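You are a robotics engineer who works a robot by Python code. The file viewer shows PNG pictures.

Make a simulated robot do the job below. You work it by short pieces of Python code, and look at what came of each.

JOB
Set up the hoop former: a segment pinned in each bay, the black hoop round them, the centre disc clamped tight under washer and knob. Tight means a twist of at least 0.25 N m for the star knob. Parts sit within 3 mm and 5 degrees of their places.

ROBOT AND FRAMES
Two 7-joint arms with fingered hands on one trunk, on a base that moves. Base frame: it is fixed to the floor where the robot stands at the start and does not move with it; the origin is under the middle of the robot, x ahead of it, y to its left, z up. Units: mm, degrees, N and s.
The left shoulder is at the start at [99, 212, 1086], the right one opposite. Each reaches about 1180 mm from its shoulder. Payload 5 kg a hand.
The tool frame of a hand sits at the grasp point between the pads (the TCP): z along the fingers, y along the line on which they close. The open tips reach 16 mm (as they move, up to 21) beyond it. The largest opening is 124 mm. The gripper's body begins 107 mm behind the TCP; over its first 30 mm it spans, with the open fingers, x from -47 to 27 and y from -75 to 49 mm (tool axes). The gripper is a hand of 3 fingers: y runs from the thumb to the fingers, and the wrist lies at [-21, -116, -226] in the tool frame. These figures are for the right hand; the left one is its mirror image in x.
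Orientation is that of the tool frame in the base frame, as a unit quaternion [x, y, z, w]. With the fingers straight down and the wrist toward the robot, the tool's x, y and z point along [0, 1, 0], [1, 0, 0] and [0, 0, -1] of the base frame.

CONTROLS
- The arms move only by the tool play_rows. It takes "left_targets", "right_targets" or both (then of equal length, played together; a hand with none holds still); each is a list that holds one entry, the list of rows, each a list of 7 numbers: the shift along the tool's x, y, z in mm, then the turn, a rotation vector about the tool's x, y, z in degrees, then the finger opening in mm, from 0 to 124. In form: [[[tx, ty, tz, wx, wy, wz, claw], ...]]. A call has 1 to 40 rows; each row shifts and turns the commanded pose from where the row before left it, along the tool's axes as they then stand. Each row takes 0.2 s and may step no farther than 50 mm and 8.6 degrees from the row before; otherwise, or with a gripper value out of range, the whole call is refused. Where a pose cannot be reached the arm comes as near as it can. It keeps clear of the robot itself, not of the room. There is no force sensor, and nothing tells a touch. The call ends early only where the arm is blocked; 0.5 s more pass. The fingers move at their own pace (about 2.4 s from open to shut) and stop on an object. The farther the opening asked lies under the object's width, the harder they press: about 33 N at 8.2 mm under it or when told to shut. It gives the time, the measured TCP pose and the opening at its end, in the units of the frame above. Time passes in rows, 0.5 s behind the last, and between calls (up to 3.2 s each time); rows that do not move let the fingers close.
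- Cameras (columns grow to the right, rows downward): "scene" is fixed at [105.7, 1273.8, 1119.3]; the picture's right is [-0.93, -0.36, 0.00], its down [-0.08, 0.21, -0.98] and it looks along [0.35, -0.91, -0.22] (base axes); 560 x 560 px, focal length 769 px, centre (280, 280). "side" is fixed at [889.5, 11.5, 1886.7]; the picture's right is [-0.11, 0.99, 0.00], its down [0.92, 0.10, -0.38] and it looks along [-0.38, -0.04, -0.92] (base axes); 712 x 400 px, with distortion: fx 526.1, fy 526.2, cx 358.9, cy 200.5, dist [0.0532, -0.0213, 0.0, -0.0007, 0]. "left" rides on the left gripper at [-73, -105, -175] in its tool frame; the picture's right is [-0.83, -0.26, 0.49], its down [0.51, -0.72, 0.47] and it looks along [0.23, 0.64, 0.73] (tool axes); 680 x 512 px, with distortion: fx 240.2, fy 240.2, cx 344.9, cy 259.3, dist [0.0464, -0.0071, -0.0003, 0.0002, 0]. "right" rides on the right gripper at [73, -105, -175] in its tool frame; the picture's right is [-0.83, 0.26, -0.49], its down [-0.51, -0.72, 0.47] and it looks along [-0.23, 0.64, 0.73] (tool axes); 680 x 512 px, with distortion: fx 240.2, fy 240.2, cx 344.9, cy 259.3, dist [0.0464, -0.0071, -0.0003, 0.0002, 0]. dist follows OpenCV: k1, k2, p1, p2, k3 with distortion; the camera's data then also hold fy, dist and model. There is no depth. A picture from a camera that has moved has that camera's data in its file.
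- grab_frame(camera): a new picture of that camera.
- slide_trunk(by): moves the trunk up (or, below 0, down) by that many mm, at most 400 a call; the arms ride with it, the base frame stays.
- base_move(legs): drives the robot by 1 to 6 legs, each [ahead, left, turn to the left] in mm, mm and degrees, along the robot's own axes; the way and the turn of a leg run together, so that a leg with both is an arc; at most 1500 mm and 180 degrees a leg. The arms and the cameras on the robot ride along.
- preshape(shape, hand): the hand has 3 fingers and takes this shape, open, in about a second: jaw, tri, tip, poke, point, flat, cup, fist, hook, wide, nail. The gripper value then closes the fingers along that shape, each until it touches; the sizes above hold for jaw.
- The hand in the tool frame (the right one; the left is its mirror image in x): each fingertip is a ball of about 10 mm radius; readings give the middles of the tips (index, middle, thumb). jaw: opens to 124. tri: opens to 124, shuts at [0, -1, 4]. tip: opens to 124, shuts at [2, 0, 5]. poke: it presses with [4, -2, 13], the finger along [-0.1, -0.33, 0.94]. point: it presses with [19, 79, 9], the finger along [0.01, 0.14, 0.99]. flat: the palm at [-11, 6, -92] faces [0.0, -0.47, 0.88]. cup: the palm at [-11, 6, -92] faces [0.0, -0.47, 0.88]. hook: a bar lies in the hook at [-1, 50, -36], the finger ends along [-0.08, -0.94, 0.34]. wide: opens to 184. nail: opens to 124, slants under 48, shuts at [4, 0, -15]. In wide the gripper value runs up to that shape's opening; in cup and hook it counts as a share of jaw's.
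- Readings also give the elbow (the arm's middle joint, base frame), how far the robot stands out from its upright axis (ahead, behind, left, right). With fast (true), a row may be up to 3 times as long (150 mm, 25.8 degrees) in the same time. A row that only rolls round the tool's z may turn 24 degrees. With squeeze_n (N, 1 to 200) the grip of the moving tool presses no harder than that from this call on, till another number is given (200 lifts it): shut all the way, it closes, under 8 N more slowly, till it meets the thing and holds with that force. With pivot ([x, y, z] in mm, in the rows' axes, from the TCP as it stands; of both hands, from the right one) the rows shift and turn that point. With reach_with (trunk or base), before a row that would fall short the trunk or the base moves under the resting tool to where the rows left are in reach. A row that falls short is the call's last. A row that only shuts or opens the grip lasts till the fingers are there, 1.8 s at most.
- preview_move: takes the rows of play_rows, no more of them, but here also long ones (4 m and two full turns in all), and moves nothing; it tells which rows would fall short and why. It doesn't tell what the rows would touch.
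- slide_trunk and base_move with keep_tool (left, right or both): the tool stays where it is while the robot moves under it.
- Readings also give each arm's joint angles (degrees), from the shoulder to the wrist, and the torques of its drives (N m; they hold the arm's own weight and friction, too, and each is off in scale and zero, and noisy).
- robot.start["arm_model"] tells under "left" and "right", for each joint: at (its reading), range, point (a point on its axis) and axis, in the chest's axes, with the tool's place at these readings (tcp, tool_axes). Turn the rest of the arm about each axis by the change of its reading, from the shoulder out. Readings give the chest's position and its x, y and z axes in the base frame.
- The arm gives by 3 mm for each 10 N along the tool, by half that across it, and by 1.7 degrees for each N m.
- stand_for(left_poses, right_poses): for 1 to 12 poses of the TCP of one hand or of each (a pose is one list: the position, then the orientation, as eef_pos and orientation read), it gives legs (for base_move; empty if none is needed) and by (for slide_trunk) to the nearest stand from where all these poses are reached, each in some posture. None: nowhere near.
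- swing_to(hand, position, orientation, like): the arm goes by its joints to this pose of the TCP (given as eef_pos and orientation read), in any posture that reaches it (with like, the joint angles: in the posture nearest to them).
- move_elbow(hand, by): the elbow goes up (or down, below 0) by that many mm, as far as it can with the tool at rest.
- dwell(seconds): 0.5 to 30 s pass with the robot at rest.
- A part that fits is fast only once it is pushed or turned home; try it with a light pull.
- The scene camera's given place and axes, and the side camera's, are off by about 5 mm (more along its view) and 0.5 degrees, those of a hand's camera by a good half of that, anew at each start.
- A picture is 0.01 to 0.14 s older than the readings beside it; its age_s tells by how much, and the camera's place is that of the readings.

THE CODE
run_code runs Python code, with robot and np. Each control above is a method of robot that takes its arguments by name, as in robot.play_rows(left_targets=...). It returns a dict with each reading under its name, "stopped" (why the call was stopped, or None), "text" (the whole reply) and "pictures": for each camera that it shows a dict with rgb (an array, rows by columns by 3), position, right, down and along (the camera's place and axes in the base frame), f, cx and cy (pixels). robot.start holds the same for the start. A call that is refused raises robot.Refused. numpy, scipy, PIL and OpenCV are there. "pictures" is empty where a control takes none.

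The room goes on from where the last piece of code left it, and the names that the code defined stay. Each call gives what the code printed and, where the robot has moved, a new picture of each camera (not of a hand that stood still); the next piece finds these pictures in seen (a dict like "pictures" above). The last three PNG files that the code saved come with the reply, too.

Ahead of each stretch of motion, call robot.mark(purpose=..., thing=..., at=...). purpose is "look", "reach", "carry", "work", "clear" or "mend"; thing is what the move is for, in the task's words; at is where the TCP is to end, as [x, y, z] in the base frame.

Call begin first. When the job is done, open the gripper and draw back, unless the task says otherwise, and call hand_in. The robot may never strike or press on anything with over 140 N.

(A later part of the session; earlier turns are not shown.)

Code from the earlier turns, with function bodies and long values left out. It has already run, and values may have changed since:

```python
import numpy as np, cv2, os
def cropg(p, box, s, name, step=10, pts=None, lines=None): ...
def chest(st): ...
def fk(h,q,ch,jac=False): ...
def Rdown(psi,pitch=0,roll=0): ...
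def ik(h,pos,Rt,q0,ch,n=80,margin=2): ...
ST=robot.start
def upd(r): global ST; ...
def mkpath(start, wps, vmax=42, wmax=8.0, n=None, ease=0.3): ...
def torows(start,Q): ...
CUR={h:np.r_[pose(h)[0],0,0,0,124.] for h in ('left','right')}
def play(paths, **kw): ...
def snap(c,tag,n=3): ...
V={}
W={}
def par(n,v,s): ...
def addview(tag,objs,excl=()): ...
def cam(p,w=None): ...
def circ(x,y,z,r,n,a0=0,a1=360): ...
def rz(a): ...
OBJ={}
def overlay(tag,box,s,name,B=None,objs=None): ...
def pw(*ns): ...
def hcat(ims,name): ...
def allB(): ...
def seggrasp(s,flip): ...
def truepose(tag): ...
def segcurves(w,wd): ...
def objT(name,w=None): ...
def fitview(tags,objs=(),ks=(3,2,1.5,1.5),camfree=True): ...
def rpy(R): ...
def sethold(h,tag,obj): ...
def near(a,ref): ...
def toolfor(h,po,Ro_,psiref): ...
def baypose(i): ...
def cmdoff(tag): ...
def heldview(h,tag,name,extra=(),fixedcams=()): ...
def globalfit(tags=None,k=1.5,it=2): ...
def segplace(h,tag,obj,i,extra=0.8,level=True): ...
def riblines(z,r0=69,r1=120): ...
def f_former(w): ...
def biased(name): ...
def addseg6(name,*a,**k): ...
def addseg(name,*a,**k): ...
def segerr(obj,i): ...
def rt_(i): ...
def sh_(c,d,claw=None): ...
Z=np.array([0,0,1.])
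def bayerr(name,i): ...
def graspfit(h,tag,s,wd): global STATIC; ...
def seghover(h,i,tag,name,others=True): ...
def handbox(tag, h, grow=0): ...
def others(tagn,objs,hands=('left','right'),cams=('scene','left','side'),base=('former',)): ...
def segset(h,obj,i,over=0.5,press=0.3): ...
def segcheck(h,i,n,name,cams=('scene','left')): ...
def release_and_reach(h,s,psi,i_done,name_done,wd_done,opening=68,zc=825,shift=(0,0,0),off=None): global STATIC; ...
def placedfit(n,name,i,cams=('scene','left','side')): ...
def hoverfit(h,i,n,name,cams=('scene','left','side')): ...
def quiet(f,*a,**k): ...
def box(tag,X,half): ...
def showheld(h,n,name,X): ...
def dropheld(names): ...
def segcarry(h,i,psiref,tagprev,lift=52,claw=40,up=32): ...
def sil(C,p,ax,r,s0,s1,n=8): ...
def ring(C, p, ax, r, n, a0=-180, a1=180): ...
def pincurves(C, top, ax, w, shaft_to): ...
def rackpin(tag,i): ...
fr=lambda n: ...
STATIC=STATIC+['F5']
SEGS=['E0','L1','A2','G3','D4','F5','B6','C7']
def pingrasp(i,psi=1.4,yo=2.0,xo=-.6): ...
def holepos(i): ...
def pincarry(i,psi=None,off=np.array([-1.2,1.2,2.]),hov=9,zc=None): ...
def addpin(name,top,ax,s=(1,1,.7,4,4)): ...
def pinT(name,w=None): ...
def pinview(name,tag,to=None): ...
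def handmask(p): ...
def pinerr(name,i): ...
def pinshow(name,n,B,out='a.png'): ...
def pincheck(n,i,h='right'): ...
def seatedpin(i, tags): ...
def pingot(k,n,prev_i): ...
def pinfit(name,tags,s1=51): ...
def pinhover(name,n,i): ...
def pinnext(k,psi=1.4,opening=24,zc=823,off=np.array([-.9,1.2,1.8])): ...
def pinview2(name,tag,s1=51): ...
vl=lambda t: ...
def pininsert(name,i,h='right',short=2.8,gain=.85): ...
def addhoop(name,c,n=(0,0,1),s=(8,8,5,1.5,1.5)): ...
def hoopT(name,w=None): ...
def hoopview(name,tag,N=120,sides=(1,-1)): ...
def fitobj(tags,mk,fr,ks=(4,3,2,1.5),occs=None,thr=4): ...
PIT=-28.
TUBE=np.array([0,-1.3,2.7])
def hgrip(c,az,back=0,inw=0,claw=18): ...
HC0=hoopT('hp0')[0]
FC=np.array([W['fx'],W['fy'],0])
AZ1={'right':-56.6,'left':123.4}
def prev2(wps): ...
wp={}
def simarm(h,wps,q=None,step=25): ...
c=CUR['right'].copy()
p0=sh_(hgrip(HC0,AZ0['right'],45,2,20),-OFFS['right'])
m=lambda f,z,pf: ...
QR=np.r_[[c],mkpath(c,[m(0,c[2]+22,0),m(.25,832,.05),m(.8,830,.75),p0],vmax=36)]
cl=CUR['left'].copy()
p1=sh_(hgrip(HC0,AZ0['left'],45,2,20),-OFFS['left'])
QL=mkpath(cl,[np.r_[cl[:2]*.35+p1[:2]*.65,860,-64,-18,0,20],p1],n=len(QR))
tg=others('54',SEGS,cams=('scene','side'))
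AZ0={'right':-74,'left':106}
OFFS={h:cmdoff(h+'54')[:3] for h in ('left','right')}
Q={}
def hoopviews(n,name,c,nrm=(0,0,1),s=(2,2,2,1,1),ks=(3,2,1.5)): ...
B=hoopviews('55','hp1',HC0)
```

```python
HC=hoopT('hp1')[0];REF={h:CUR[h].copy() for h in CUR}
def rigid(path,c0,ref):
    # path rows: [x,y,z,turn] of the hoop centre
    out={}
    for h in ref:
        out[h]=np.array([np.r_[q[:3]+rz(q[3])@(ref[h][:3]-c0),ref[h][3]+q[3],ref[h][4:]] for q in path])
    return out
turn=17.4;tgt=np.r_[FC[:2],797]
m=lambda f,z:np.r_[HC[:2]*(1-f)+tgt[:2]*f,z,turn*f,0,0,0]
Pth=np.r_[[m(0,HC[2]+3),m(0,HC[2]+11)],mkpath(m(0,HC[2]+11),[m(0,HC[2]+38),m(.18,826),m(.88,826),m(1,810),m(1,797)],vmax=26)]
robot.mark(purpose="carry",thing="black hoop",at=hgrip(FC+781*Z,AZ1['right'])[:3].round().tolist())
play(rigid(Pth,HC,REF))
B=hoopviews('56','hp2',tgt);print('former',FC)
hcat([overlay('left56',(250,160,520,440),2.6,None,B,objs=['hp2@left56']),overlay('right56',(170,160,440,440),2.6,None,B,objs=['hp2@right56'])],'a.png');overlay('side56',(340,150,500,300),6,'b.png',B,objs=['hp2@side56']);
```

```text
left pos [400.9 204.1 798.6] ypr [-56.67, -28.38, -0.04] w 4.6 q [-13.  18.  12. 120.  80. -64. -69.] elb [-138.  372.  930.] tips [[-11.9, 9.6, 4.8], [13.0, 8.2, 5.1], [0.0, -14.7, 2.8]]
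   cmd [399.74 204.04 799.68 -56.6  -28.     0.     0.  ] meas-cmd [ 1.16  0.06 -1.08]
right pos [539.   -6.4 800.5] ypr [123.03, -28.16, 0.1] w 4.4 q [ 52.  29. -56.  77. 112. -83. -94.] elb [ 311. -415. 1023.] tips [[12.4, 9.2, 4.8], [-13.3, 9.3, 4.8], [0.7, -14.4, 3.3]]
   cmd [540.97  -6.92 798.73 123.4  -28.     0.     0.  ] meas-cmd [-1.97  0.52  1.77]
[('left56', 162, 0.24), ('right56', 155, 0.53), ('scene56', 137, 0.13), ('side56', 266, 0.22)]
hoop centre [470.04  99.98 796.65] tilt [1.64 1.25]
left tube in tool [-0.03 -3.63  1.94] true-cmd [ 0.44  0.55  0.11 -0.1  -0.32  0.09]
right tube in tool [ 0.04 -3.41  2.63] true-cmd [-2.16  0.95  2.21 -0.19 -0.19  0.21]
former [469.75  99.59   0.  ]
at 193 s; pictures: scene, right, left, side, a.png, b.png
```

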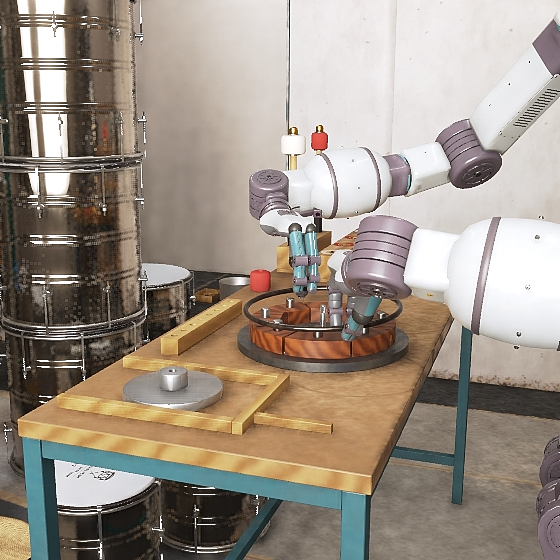

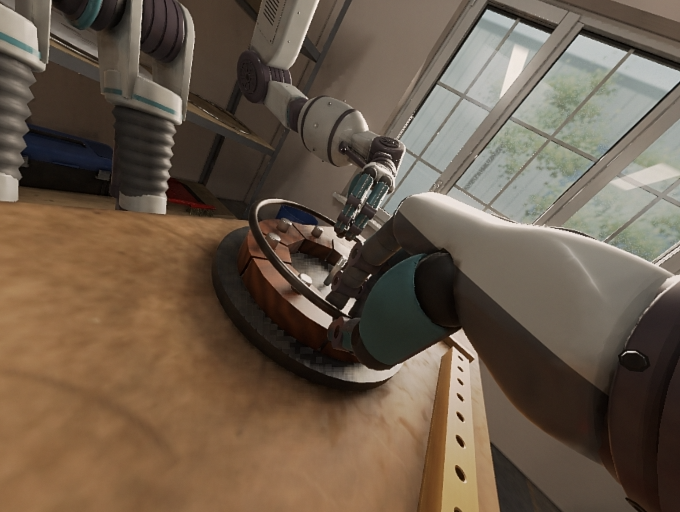

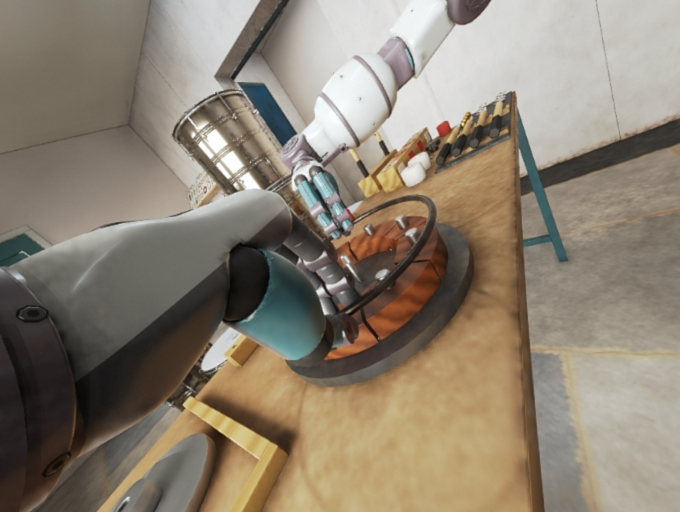

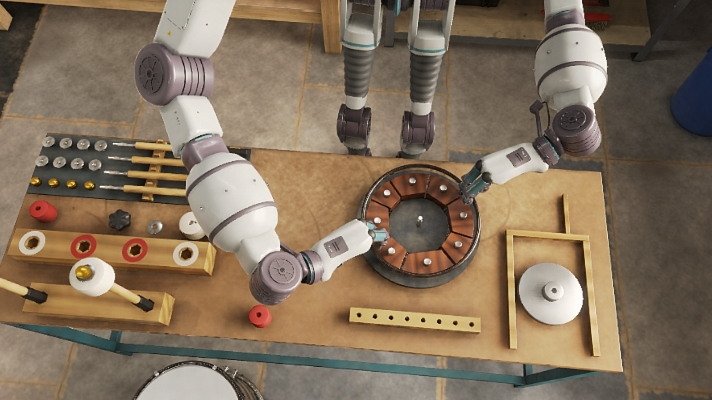

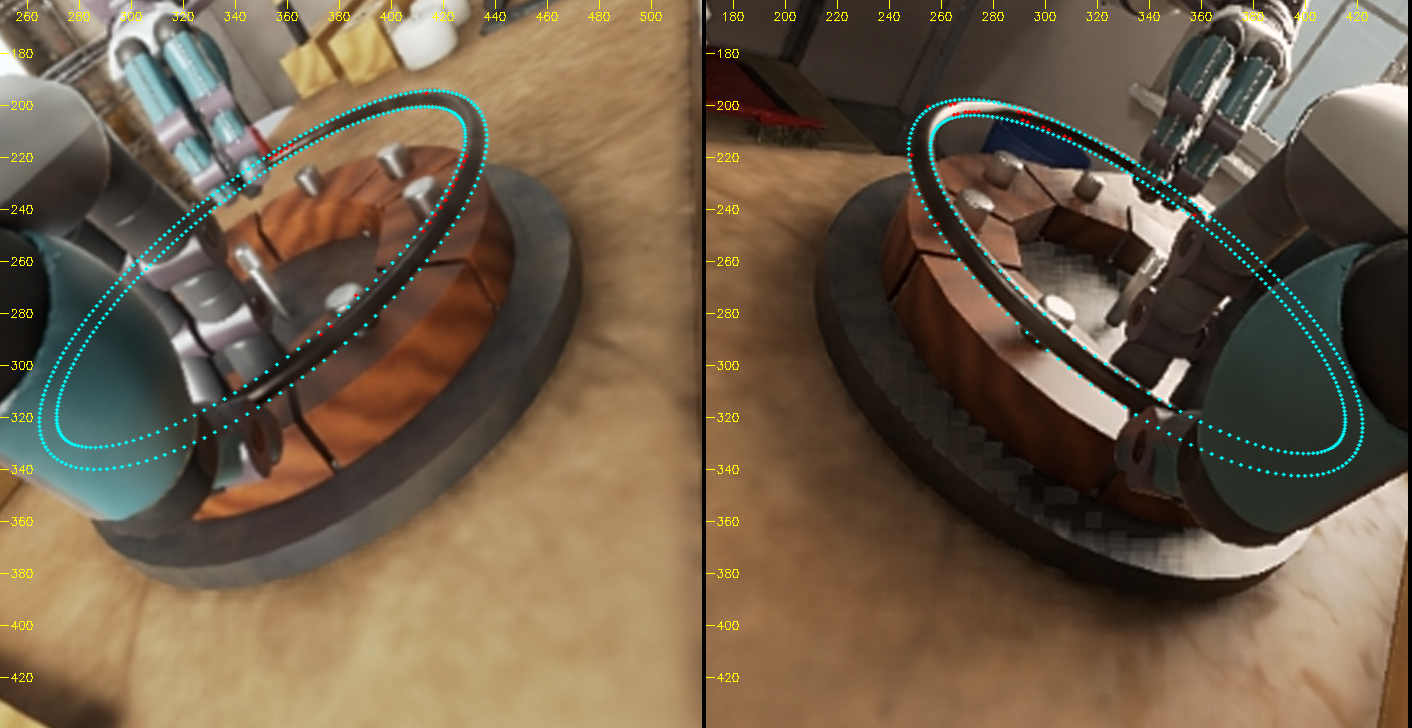

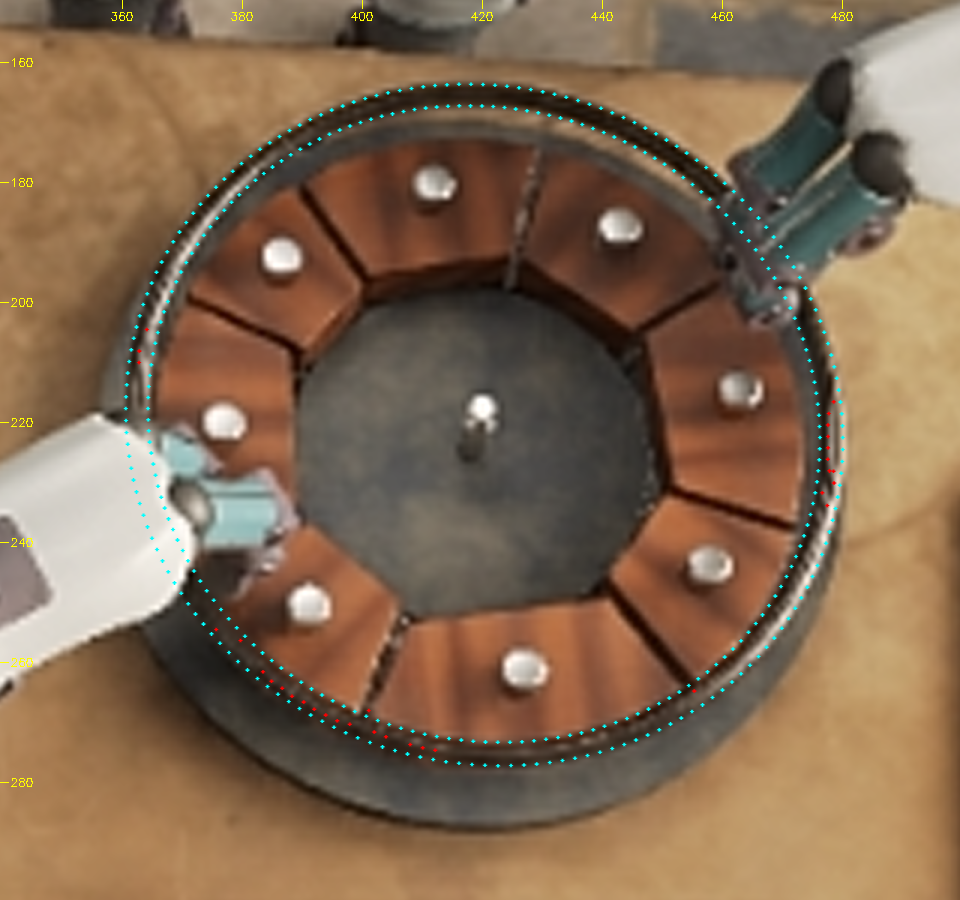

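```python
cc,nn=hoopT('hp2');dxy=np.r_[FC[:2]-cc[:2],0]
Q={}
for h in ('left','right'):
    c=CUR[h].copy();R=Rdown(*c[3:6]);yv=R[:,1];inw=np.r_[yv[:2]/np.linalg.norm(yv[:2]),0];rho=1.8 if h=='left' else -1.8
    dz0=(.9 if h=='left' else -.0)*0
    def st(z,pre,claw,rf=1):
        s=max(0,11.3+.485*claw-14.6) if claw>0 else 0
        q=sh_(c,dxy+Z*(z-cc[2])+inw*pre+yv*s,claw);q[5]=rho*rf;return q
    rows=[st(794,.2,0,.4),st(789,.5,0,.8),st(784.5,.9,0),st(782.3,1.2,0)]
    for claw,z in [(11,782.3),(17,781.3),(23,779),(29,776.3),(35,773.6),(41,771),(47,768.4),(47,766.3),(47,765.3)]: rows.append(st(z,1.2,claw))
    Q[h]=np.array(rows)
play(Q)
B=hoopviews('57','hp3',np.r_[FC[:2],765.3],s=(2,2,8,4,4),ks=(6,4,3,2,1.5))
hcat([overlay('left57',(250,160,520,440),2.6,None,B,objs=['hp3@left57']),overlay('right57',(170,160,440,440),2.6,None,B,objs=['hp3@right57'])],'a.png');overlay('scene57',(225,270,425,385),6,'b.png',B,objs=['hp3@scene57']);
```

```text
left pos [409.  188.8 780.7] ypr [-57.57, -27.9, 1.89] w 50.3 q [-12.  17.  10. 118.  78. -62. -72.] elb [-134.  360.  927.] tips [[-11.6, 33.2, 4.8], [11.5, 33.6, 5.0], [-0.2, -37.0, 2.9]]
   cmd [409.59 188.29 777.49 -56.6  -28.     1.8   47.  ] meas-cmd [-0.59  0.51  3.21]
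right pos [530.    8.4 777.3] ypr [124.25, -27.75, -1.89] w 49.5 q [ 50.  28. -56.  77. 111. -81. -97.] elb [ 304. -406. 1011.] tips [[13.1, 33.2, 4.6], [-13.9, 32.9, 5.2], [-0.9, -35.8, 3.2]]
   cmd [530.55   8.07 776.54 123.4  -28.    -1.8   47.  ] meas-cmd [-0.55  0.33  0.76]
[('left57', 72, 0.71), ('right57', 63, 0.75), ('scene57', 90, 0.67), ('side57', 260, 0.38)]
hoop centre [467.33  99.6  765.99] tilt [0.21 0.59]
left tube in tool [ -0.33 -24.63   3.45] true-cmd [-1.09  1.77  2.22 -0.95  0.18  0.08]
right tube in tool [  0.1  -21.86   2.91] true-cmd [-1.1   0.64  3.05  0.97  0.22 -0.09]
at 196 s; pictures: scene, right, left, side, a.png, b.png
```

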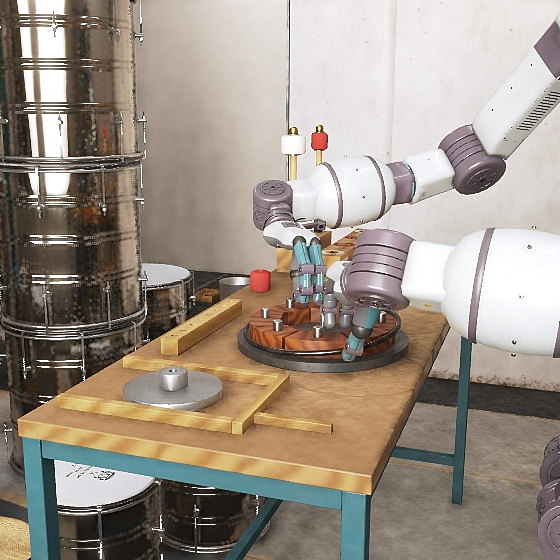

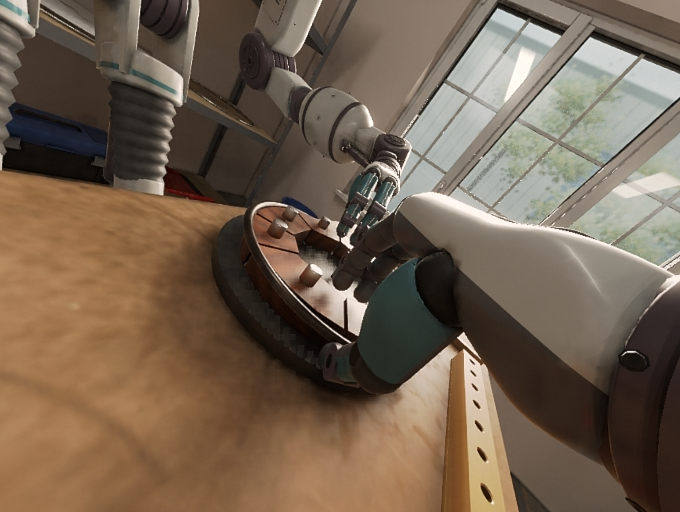

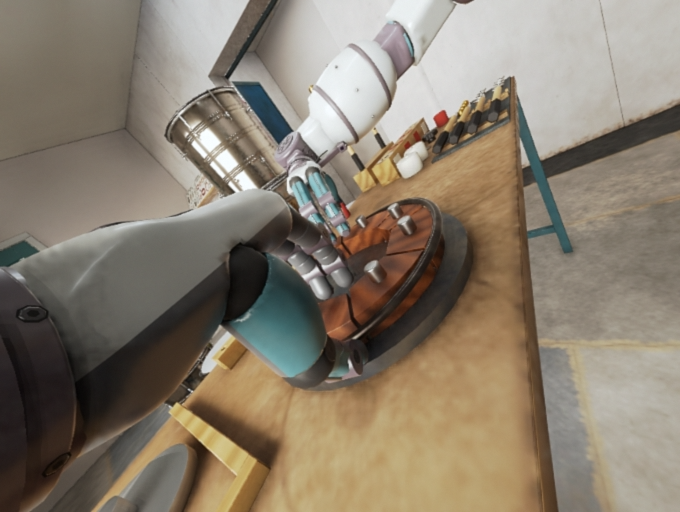

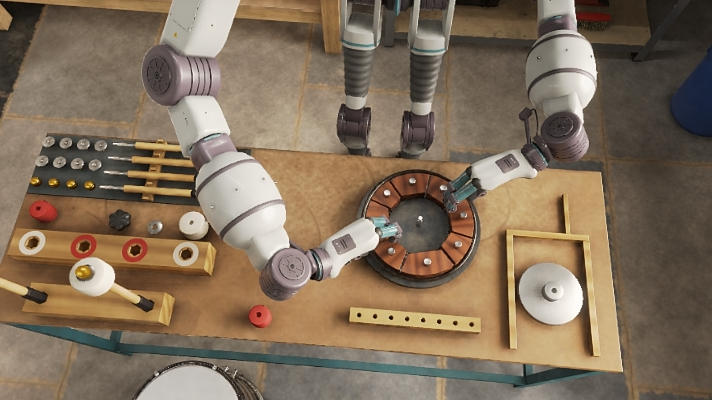

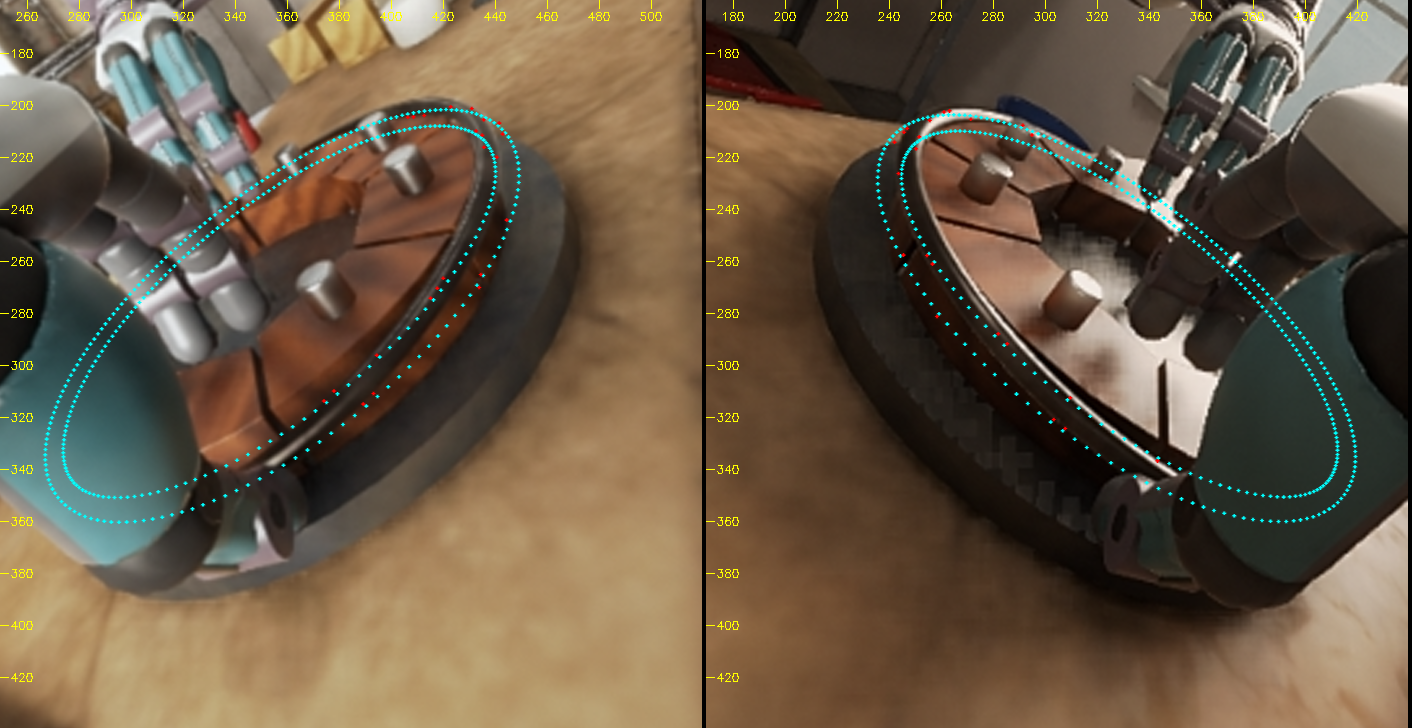

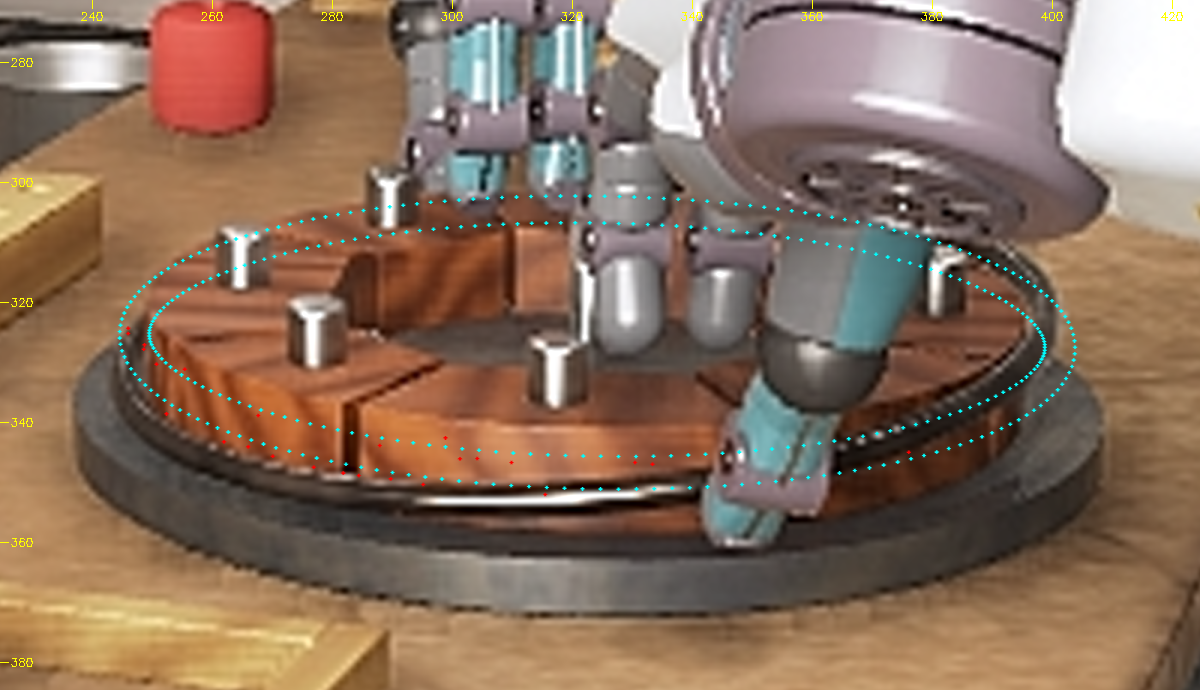

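```python
a=np.radians(33);n0=np.array([np.cos(a)*.1,np.sin(a)*.1,1]);n0/=np.linalg.norm(n0)
addhoop('hp3',np.r_[FC[:2],764],n0,(2,2,3,2,2));B=fitobj(['left57','right57','scene57','side57'],lambda t:hoopview('hp3',t,180),lambda k:k.startswith('hp3.'),ks=(3,2,1.5,1.5),occs=STATIC)
def hoopstate(name):
    cc,nn=hoopT(name);print('hoop centre - former',cc-FC,'tilt',np.degrees(nn[:2]))
    u=np.array([1,0,0.])-nn*nn[0];u/=np.linalg.norm(u);v=np.cross(nn,u);a=np.radians(np.arange(0,360,30))[:,None];X=cc+W['hR']*(np.cos(a)*u+np.sin(a)*v)
    print('z',X[:,2]);print('gap',np.linalg.norm(X[:,:2]-FC[:2],axis=1)-4-W['Ro'])
hoopstate('hp3')
hcat([overlay('left57',(250,160,520,440),2.6,None,B,objs=['hp3@left57']),overlay('right57',(170,160,440,440),2.6,None,B,objs=['hp3@right57'])],'a.png');overlay('scene57',(225,270,425,385),6,'b.png',B,objs=['hp3@scene57']);
```

```text
[('left57', 134, 0.25), ('right57', 119, 0.39), ('scene57', 109, 0.23), ('side57', 218, 0.34)]
hoop centre - former [  1.43  -0.07 763.39] tilt [4.22 4.13]
z [753.98 750.61 750.66 754.13 760.08 766.92 772.81 776.18 776.12 772.65 766.71 759.87]
gap [3.29 2.77 2.24 1.81 1.4  0.9  0.44 0.37 0.92 1.95 2.94 3.43]
at 196 s; pictures: a.png, b.png
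```

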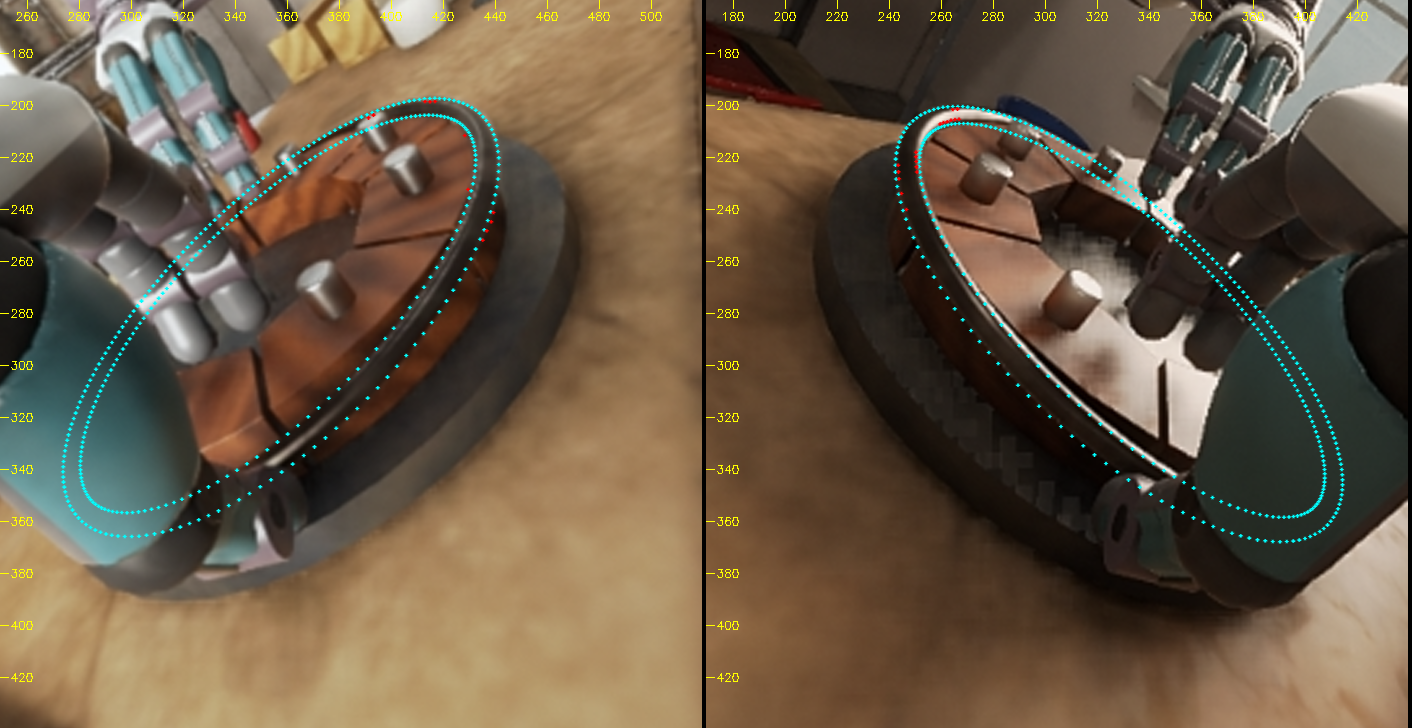

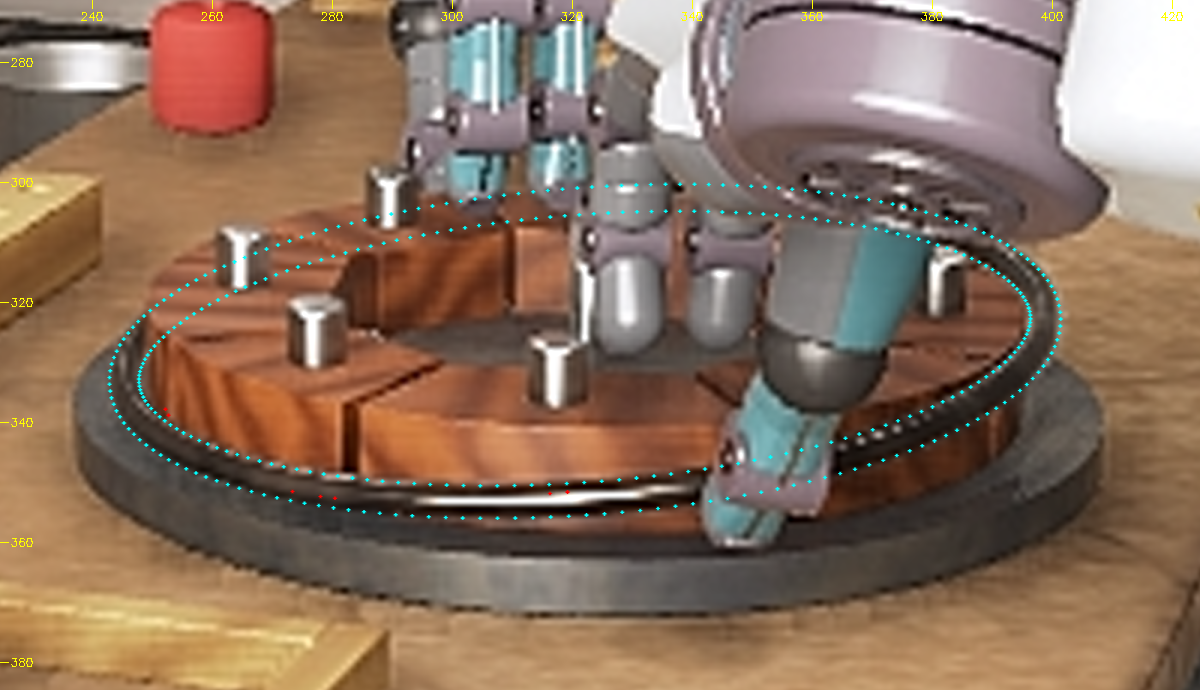

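```python
Q={};d=np.array([np.cos(np.radians(205)),np.sin(np.radians(205)),0])*.8
for h in ('left','right'):
    c=CUR[h].copy();yv=Rdown(*c[3:6])[:,1];out=-np.r_[yv[:2]/np.linalg.norm(yv[:2]),0]
    Q[h]=np.array([sh_(c,d+out*k) for k in (.5,1.5,2.5,3.5,5,7,9)])
play(Q)
B=hoopviews('58','hp4',np.r_[FC[:2],750.6],s=(2,2,3,3,3),ks=(3,2,1.5));hoopstate('hp4')
overlay('scene58',(225,270,425,385),6,'b.png',B,objs=['hp4@scene58']);
```

```text
left pos [403.2 195.7 778.6] ypr [-57.64, -28.15, 1.84] w 49.7 q [-13.  18.  10. 118.  79. -62. -72.] elb [-139.  362.  931.] tips [[-11.6, 33.2, 4.8], [11.5, 33.6, 5.0], [-0.5, -38.3, 3.7]]
   cmd [404.04 195.54 777.49 -56.6  -28.     1.8   47.  ] meas-cmd [-0.84  0.16  1.11]
right pos [534.3   0.9 778.2] ypr [124.28, -28.02, -1.86] w 50.9 q [ 50.  28. -56.  76. 111. -82. -97.] elb [ 303. -408. 1010.] tips [[13.1, 33.2, 4.6], [-13.9, 32.9, 5.2], [-0.2, -40.0, 4.2]]
   cmd [534.9    0.3  776.54 123.4  -28.    -1.8   47.  ] meas-cmd [-0.6   0.6   1.66]
[('left58', 29, 0.66), ('right58', 30, 0.33), ('scene58', 124, 0.49), ('side58', 214, 0.48)]
hoop centre [469.81  98.6  750.38] tilt [ 0.73 -0.37]
left tube in tool [ -1.06 -21.05  19.11] true-cmd [-1.02  0.89  1.28 -1.01 -0.01  0.1 ]
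right tube in tool [  1.03 -23.97  20.85] true-cmd [-0.91  0.89  1.94  1.01  0.08 -0.12]
hoop centre - former [  0.06  -0.99 750.38] tilt [ 0.73 -0.37]
z [748.75 749.37 750.27 751.2  751.91 752.21 752.02 751.39 750.5  749.57 748.86 748.56]
gap [2.26 1.77 1.38 1.21 1.31 1.65 2.14 2.65 3.04 3.2  3.09 2.75]
at 198 s; pictures: scene, right, left, side, b.png
```

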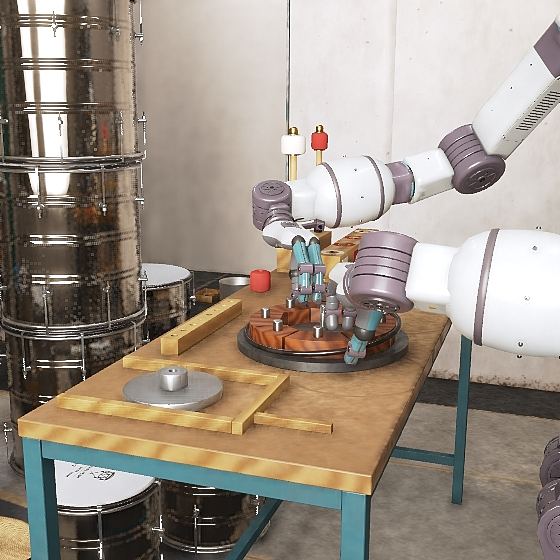

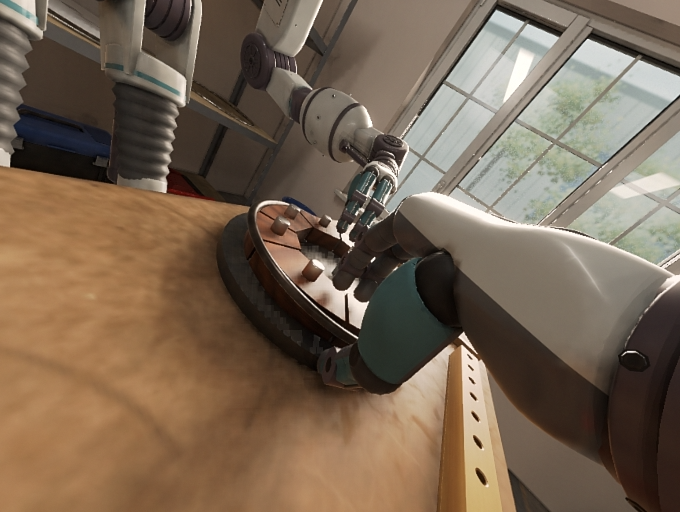

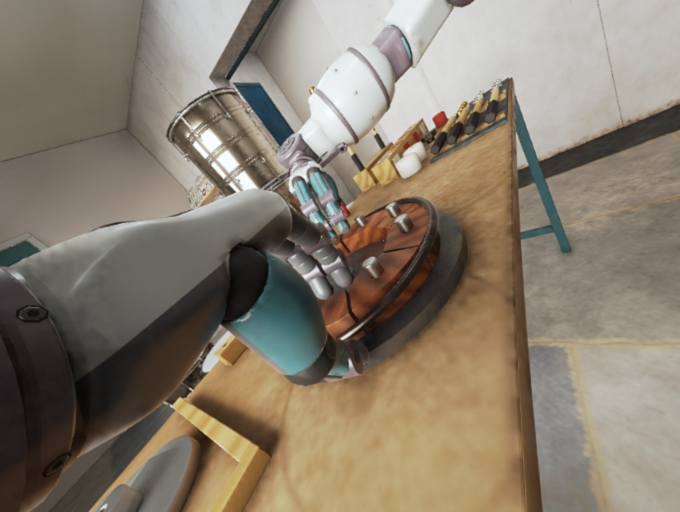

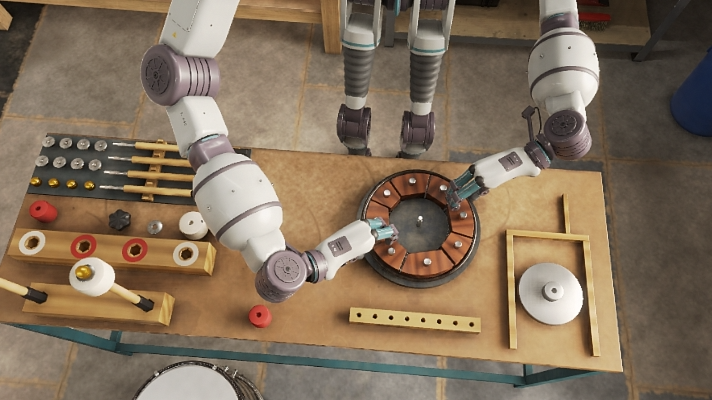

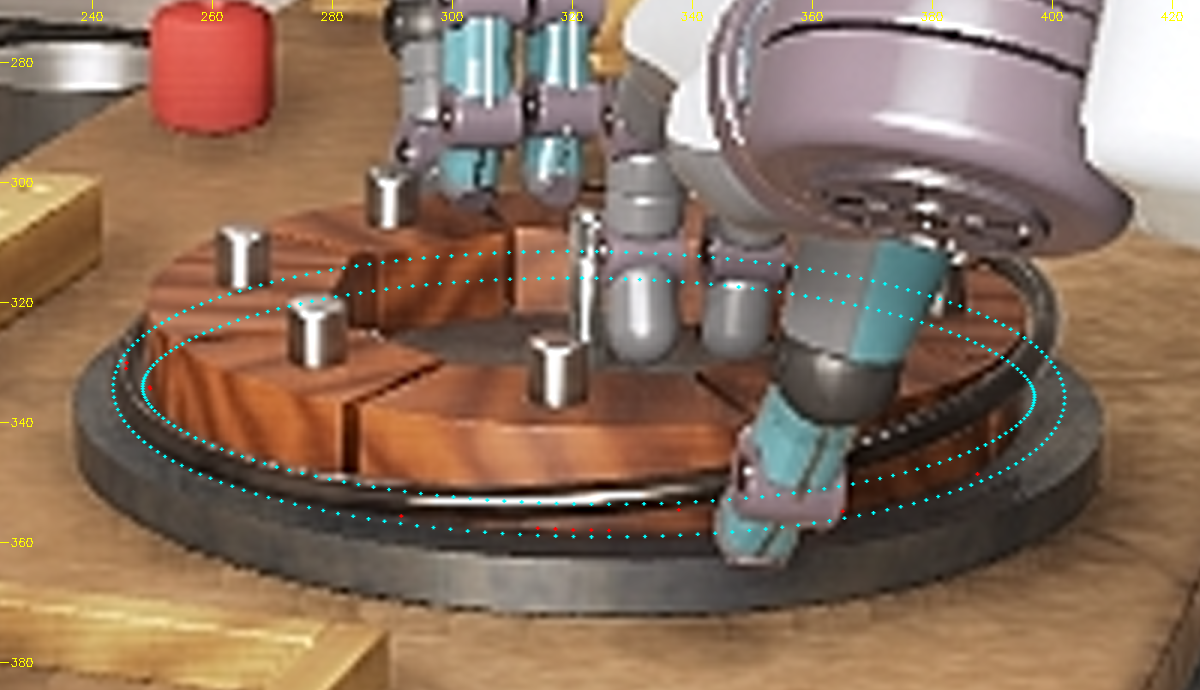

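```python
addhoop('hp4',*hoopT('hp3'),(2,2,2,1,1));B=fitobj(['left58','right58','scene58','side58'],lambda t:hoopview('hp4',t,180),lambda k:k.startswith('hp4.'),ks=(2,1.5,1.5),occs=STATIC);hoopstate('hp4')
for n,v,s in [('dR',68,3),('dh',10,4),('bR',19,3),('bh',36,5),('dhr',5.5,2)]: par(n,v,s)
def addcyl(name,c,ax=(0,0,1),s=(5,5,.2,.1,.1)): addhoop(name,c,ax,s)
def discview(name,tag):
    nm=f'{name}@{tag}';C=cam(tag)['position']
    def f(w):
        c,n=hoopT(name,w)   # c: middle of the underside
        return [ring(C,c+n*w['dh'],n,w['dR'],60),ring(C,c,n,w['dR'],20,115,245),ring(C,c+n*w['bh'],n,w['bR'],30),ring(C,c+n*w['dh'],n,w['bR'],10,115,245),ring(C,c+n*w['bh'],n,w['dhr'],12)]+sil(C,c,n,w['bR'],w['dh']+3,w['bh']-3,5)
    def occ(w):
        c,n=hoopT(name,w);return [(circ(c[0],c[1],0,w['bR']-.6,16)[0][:,:2],c[2]+w['dh'],c[2]+w['bh']-.6)]
    OBJ[nm]=dict(f=f,occ=occ,names=[f'{name}.{i}' for i in range(5)]+['dR','dh','bR','bh','dhr'],wt=[1,.5,1,.6,.5,1,1]);return nm
addcyl('dk0',[592,394,W['zt']])
dt=['side58','scene58','left0','right49','right50','right46','right47','right52','right53','left54']
B=fitobj(dt,lambda t:discview('dk0',t),lambda k:k.startswith('dk0.') or k in('dR','dh','bR','bh','dhr'),ks=(5,4,3,2,1.5,1.5))
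print(hoopT('dk0'));pw('dR','dh','bR','bh','dhr')
hcat([overlay('right53',(40,60,250,200),4,None,B,objs=['dk0@right53']),overlay('scene58',(110,355,235,420),5,None,B,objs=['dk0@scene58'])],'a.png')
cropg(V['right12'],(270,425,360,495),10,'b.png',10);
```

```text
[('left58', 136, 0.26), ('right58', 121, 0.35), ('scene58', 103, 0.26), ('side58', 224, 0.34)]
hoop centre - former [  1.49  -0.11 763.32] tilt [4.1 4.3]
z [754.19 750.6  750.42 753.69 759.55 766.42 772.45 776.04 776.22 772.95 767.09 760.23]
gap [3.37 2.81 2.21 1.74 1.32 0.83 0.39 0.34 0.92 1.97 3.   3.51]
[('side58', 128, 0.17), ('scene58', 133, 0.3), ('left0', 127, 0.22), ('right49', 140, 0.17), ('right50', 140, 0.17), ('right46', 140, 0.16), ('right47', 139, 0.22), ('right52', 139, 0.21), ('right53', 139, 0.18), ('left54', 95, 0.3)]
(array([592.16, 396.76, 730.74]), array([ 0., -0.,  1.]))
dR=68.41(0.05)  dh=13.25(0.15)  bR=19.84(0.05)  bh=35.51(0.16)  dhr=5.30(0.13)
at 198 s; pictures: a.png, b.png
```

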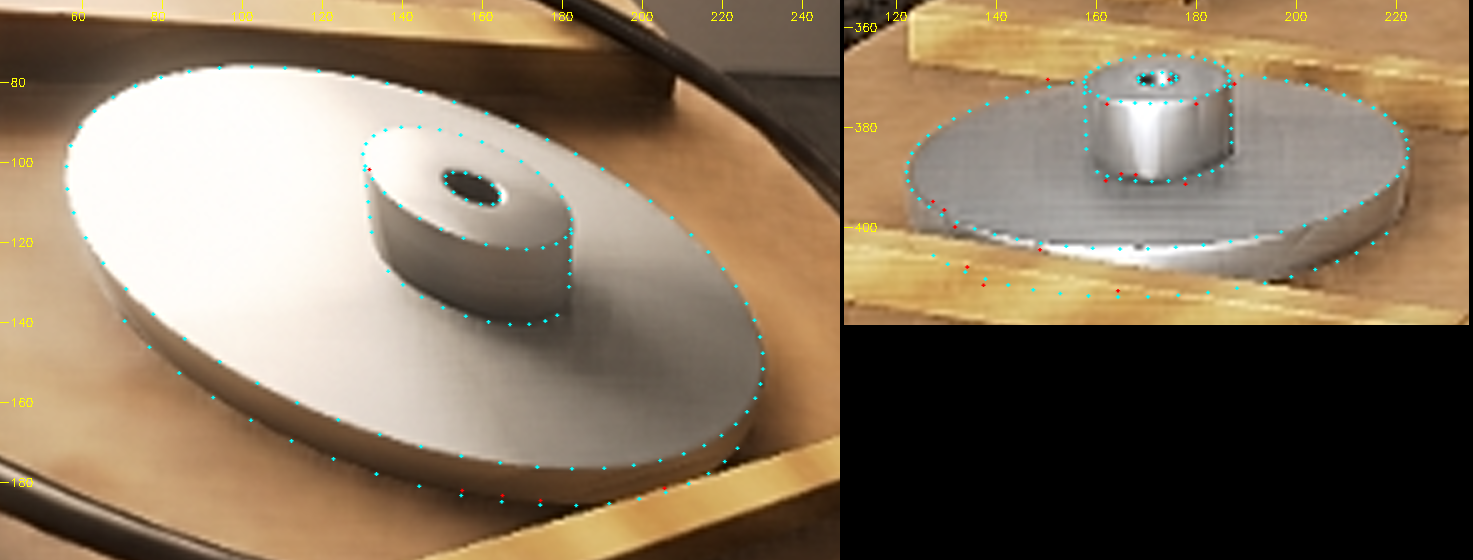

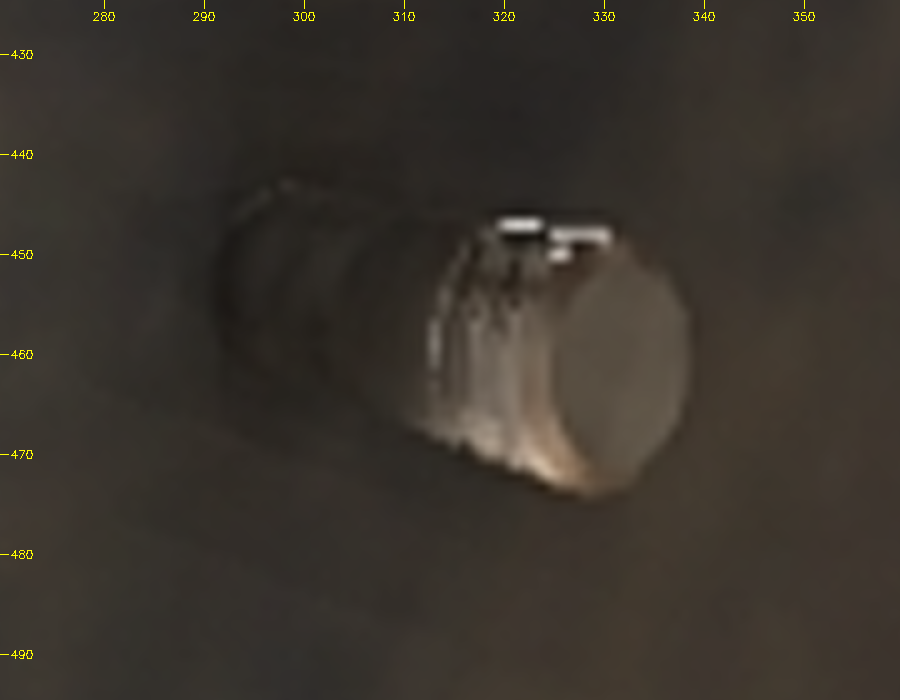

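```python
DK=hoopT('dk0')[0]
az=np.radians(220);ur=np.array([np.cos(az),np.sin(az),0]);TH=np.array([-.2,-39,4.]);offr=np.array([-1.3,1.2,2.])
def thumbat(r,z,psi=112): return np.r_[FC+ur*r+Z*z-Rdown(psi,PIT)@TH-offr,psi,PIT,0,47]
c=CUR['right'].copy();a=thumbat(125,810)
QR=mkpath(c,[sh_(c,30*Z),np.r_[c[:2]*.7+a[:2]*.3,a[2]+2,120,PIT,0,47],np.r_[c[:2]*.1+a[:2]*.9,a[2],113,PIT,0,47],thumbat(125,797)],vmax=30)
QR=np.r_[QR,[thumbat(125,792.5),thumbat(126,789.5),thumbat(127.5,786.8)]]
cl=CUR['left'].copy();tl=np.r_[DK[0]-.5,DK[1]-1,800,-45,0,0,58]
QL=mkpath(cl,[sh_(cl,30*Z),np.r_[cl[:2]*.75+tl[:2]*.25,835,-54,-20,0,58],np.r_[cl[:2]*.15+tl[:2]*.85,828,-46,-3,0,58],tl],n=len(QR))
robot.mark(purpose="mend",thing="black hoop",at=QR[-1,:3].round().tolist())
play({'left':QL,'right':QR})
def hoopviews2(n,name,c,nrm=(0,0,1),s=(2,2,2,1,1),ks=(3,2,1.5)):
    tags=[]
    for h in ('left','right'):
        t=h+n;snap(h,t);addview(t,STATIC);V[t]['excl']=handbox(t,'left' if h=='right' else 'right');tags.append(t)
    tg=others(n,SEGS,cams=('scene','side'));quiet(fitview,tags+tg)
    addhoop(name,c,nrm,s);B=fitobj(tags+tg,lambda t:hoopview(name,t,180),lambda k:k.startswith(name+'.'),ks=ks,occs=STATIC);hoopstate(name);return B
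B=hoopviews2('59','hp5',np.r_[FC[:2],750.6])
hcat([cropg(V['scene59'],(225,270,425,385),4,None),overlay('scene59',(225,270,425,385),3,None,B,objs=['hp5@scene59'])],'a.png')
```

```text
left pos [592.  395.9 802.2] ypr [-44.82, 0.04, -0.11] w 56.7 q [ 17.  34.   4.  98.  60. -76. -44.] elb [ 88. 478. 958.] tips [[-11.5, 37.5, 4.7], [12.1, 38.6, 5.4], [-0.1, -40.3, 4.3]]
   cmd [591.66 395.76 800.   -45.     0.     0.    58.  ] meas-cmd [0.34 0.14 2.2 ]
right pos [360.9  47.7 810.4] ypr [112.03, -27.78, -0.22] w 46.7 q [ 36.  40. -58. 110. 101. -58. -76.] elb [ 197. -493. 1000.] tips [[13.1, 33.2, 4.6], [-13.9, 32.9, 5.2], [0.6, -31.9, 3.3]]
   cmd [361.    46.55 806.64 112.   -28.     0.    47.  ] meas-cmd [-0.1   1.15  3.76]
[('left59', 19, 0.5), ('right59', 55, 0.7), ('scene59', 137, 0.58), ('side59', 220, 0.57)]
hoop centre - former [ -0.1   -1.36 750.58] tilt [0.19 0.84]
z [750.16 749.27 748.74 748.69 749.16 750.   751.   751.88 752.42 752.46 752.   751.16]
gap [2.12 1.44 0.97 0.84 1.07 1.62 2.31 2.97 3.42 3.55 3.33 2.81]
at 201 s; pictures: scene, right, left, side, a.png
```

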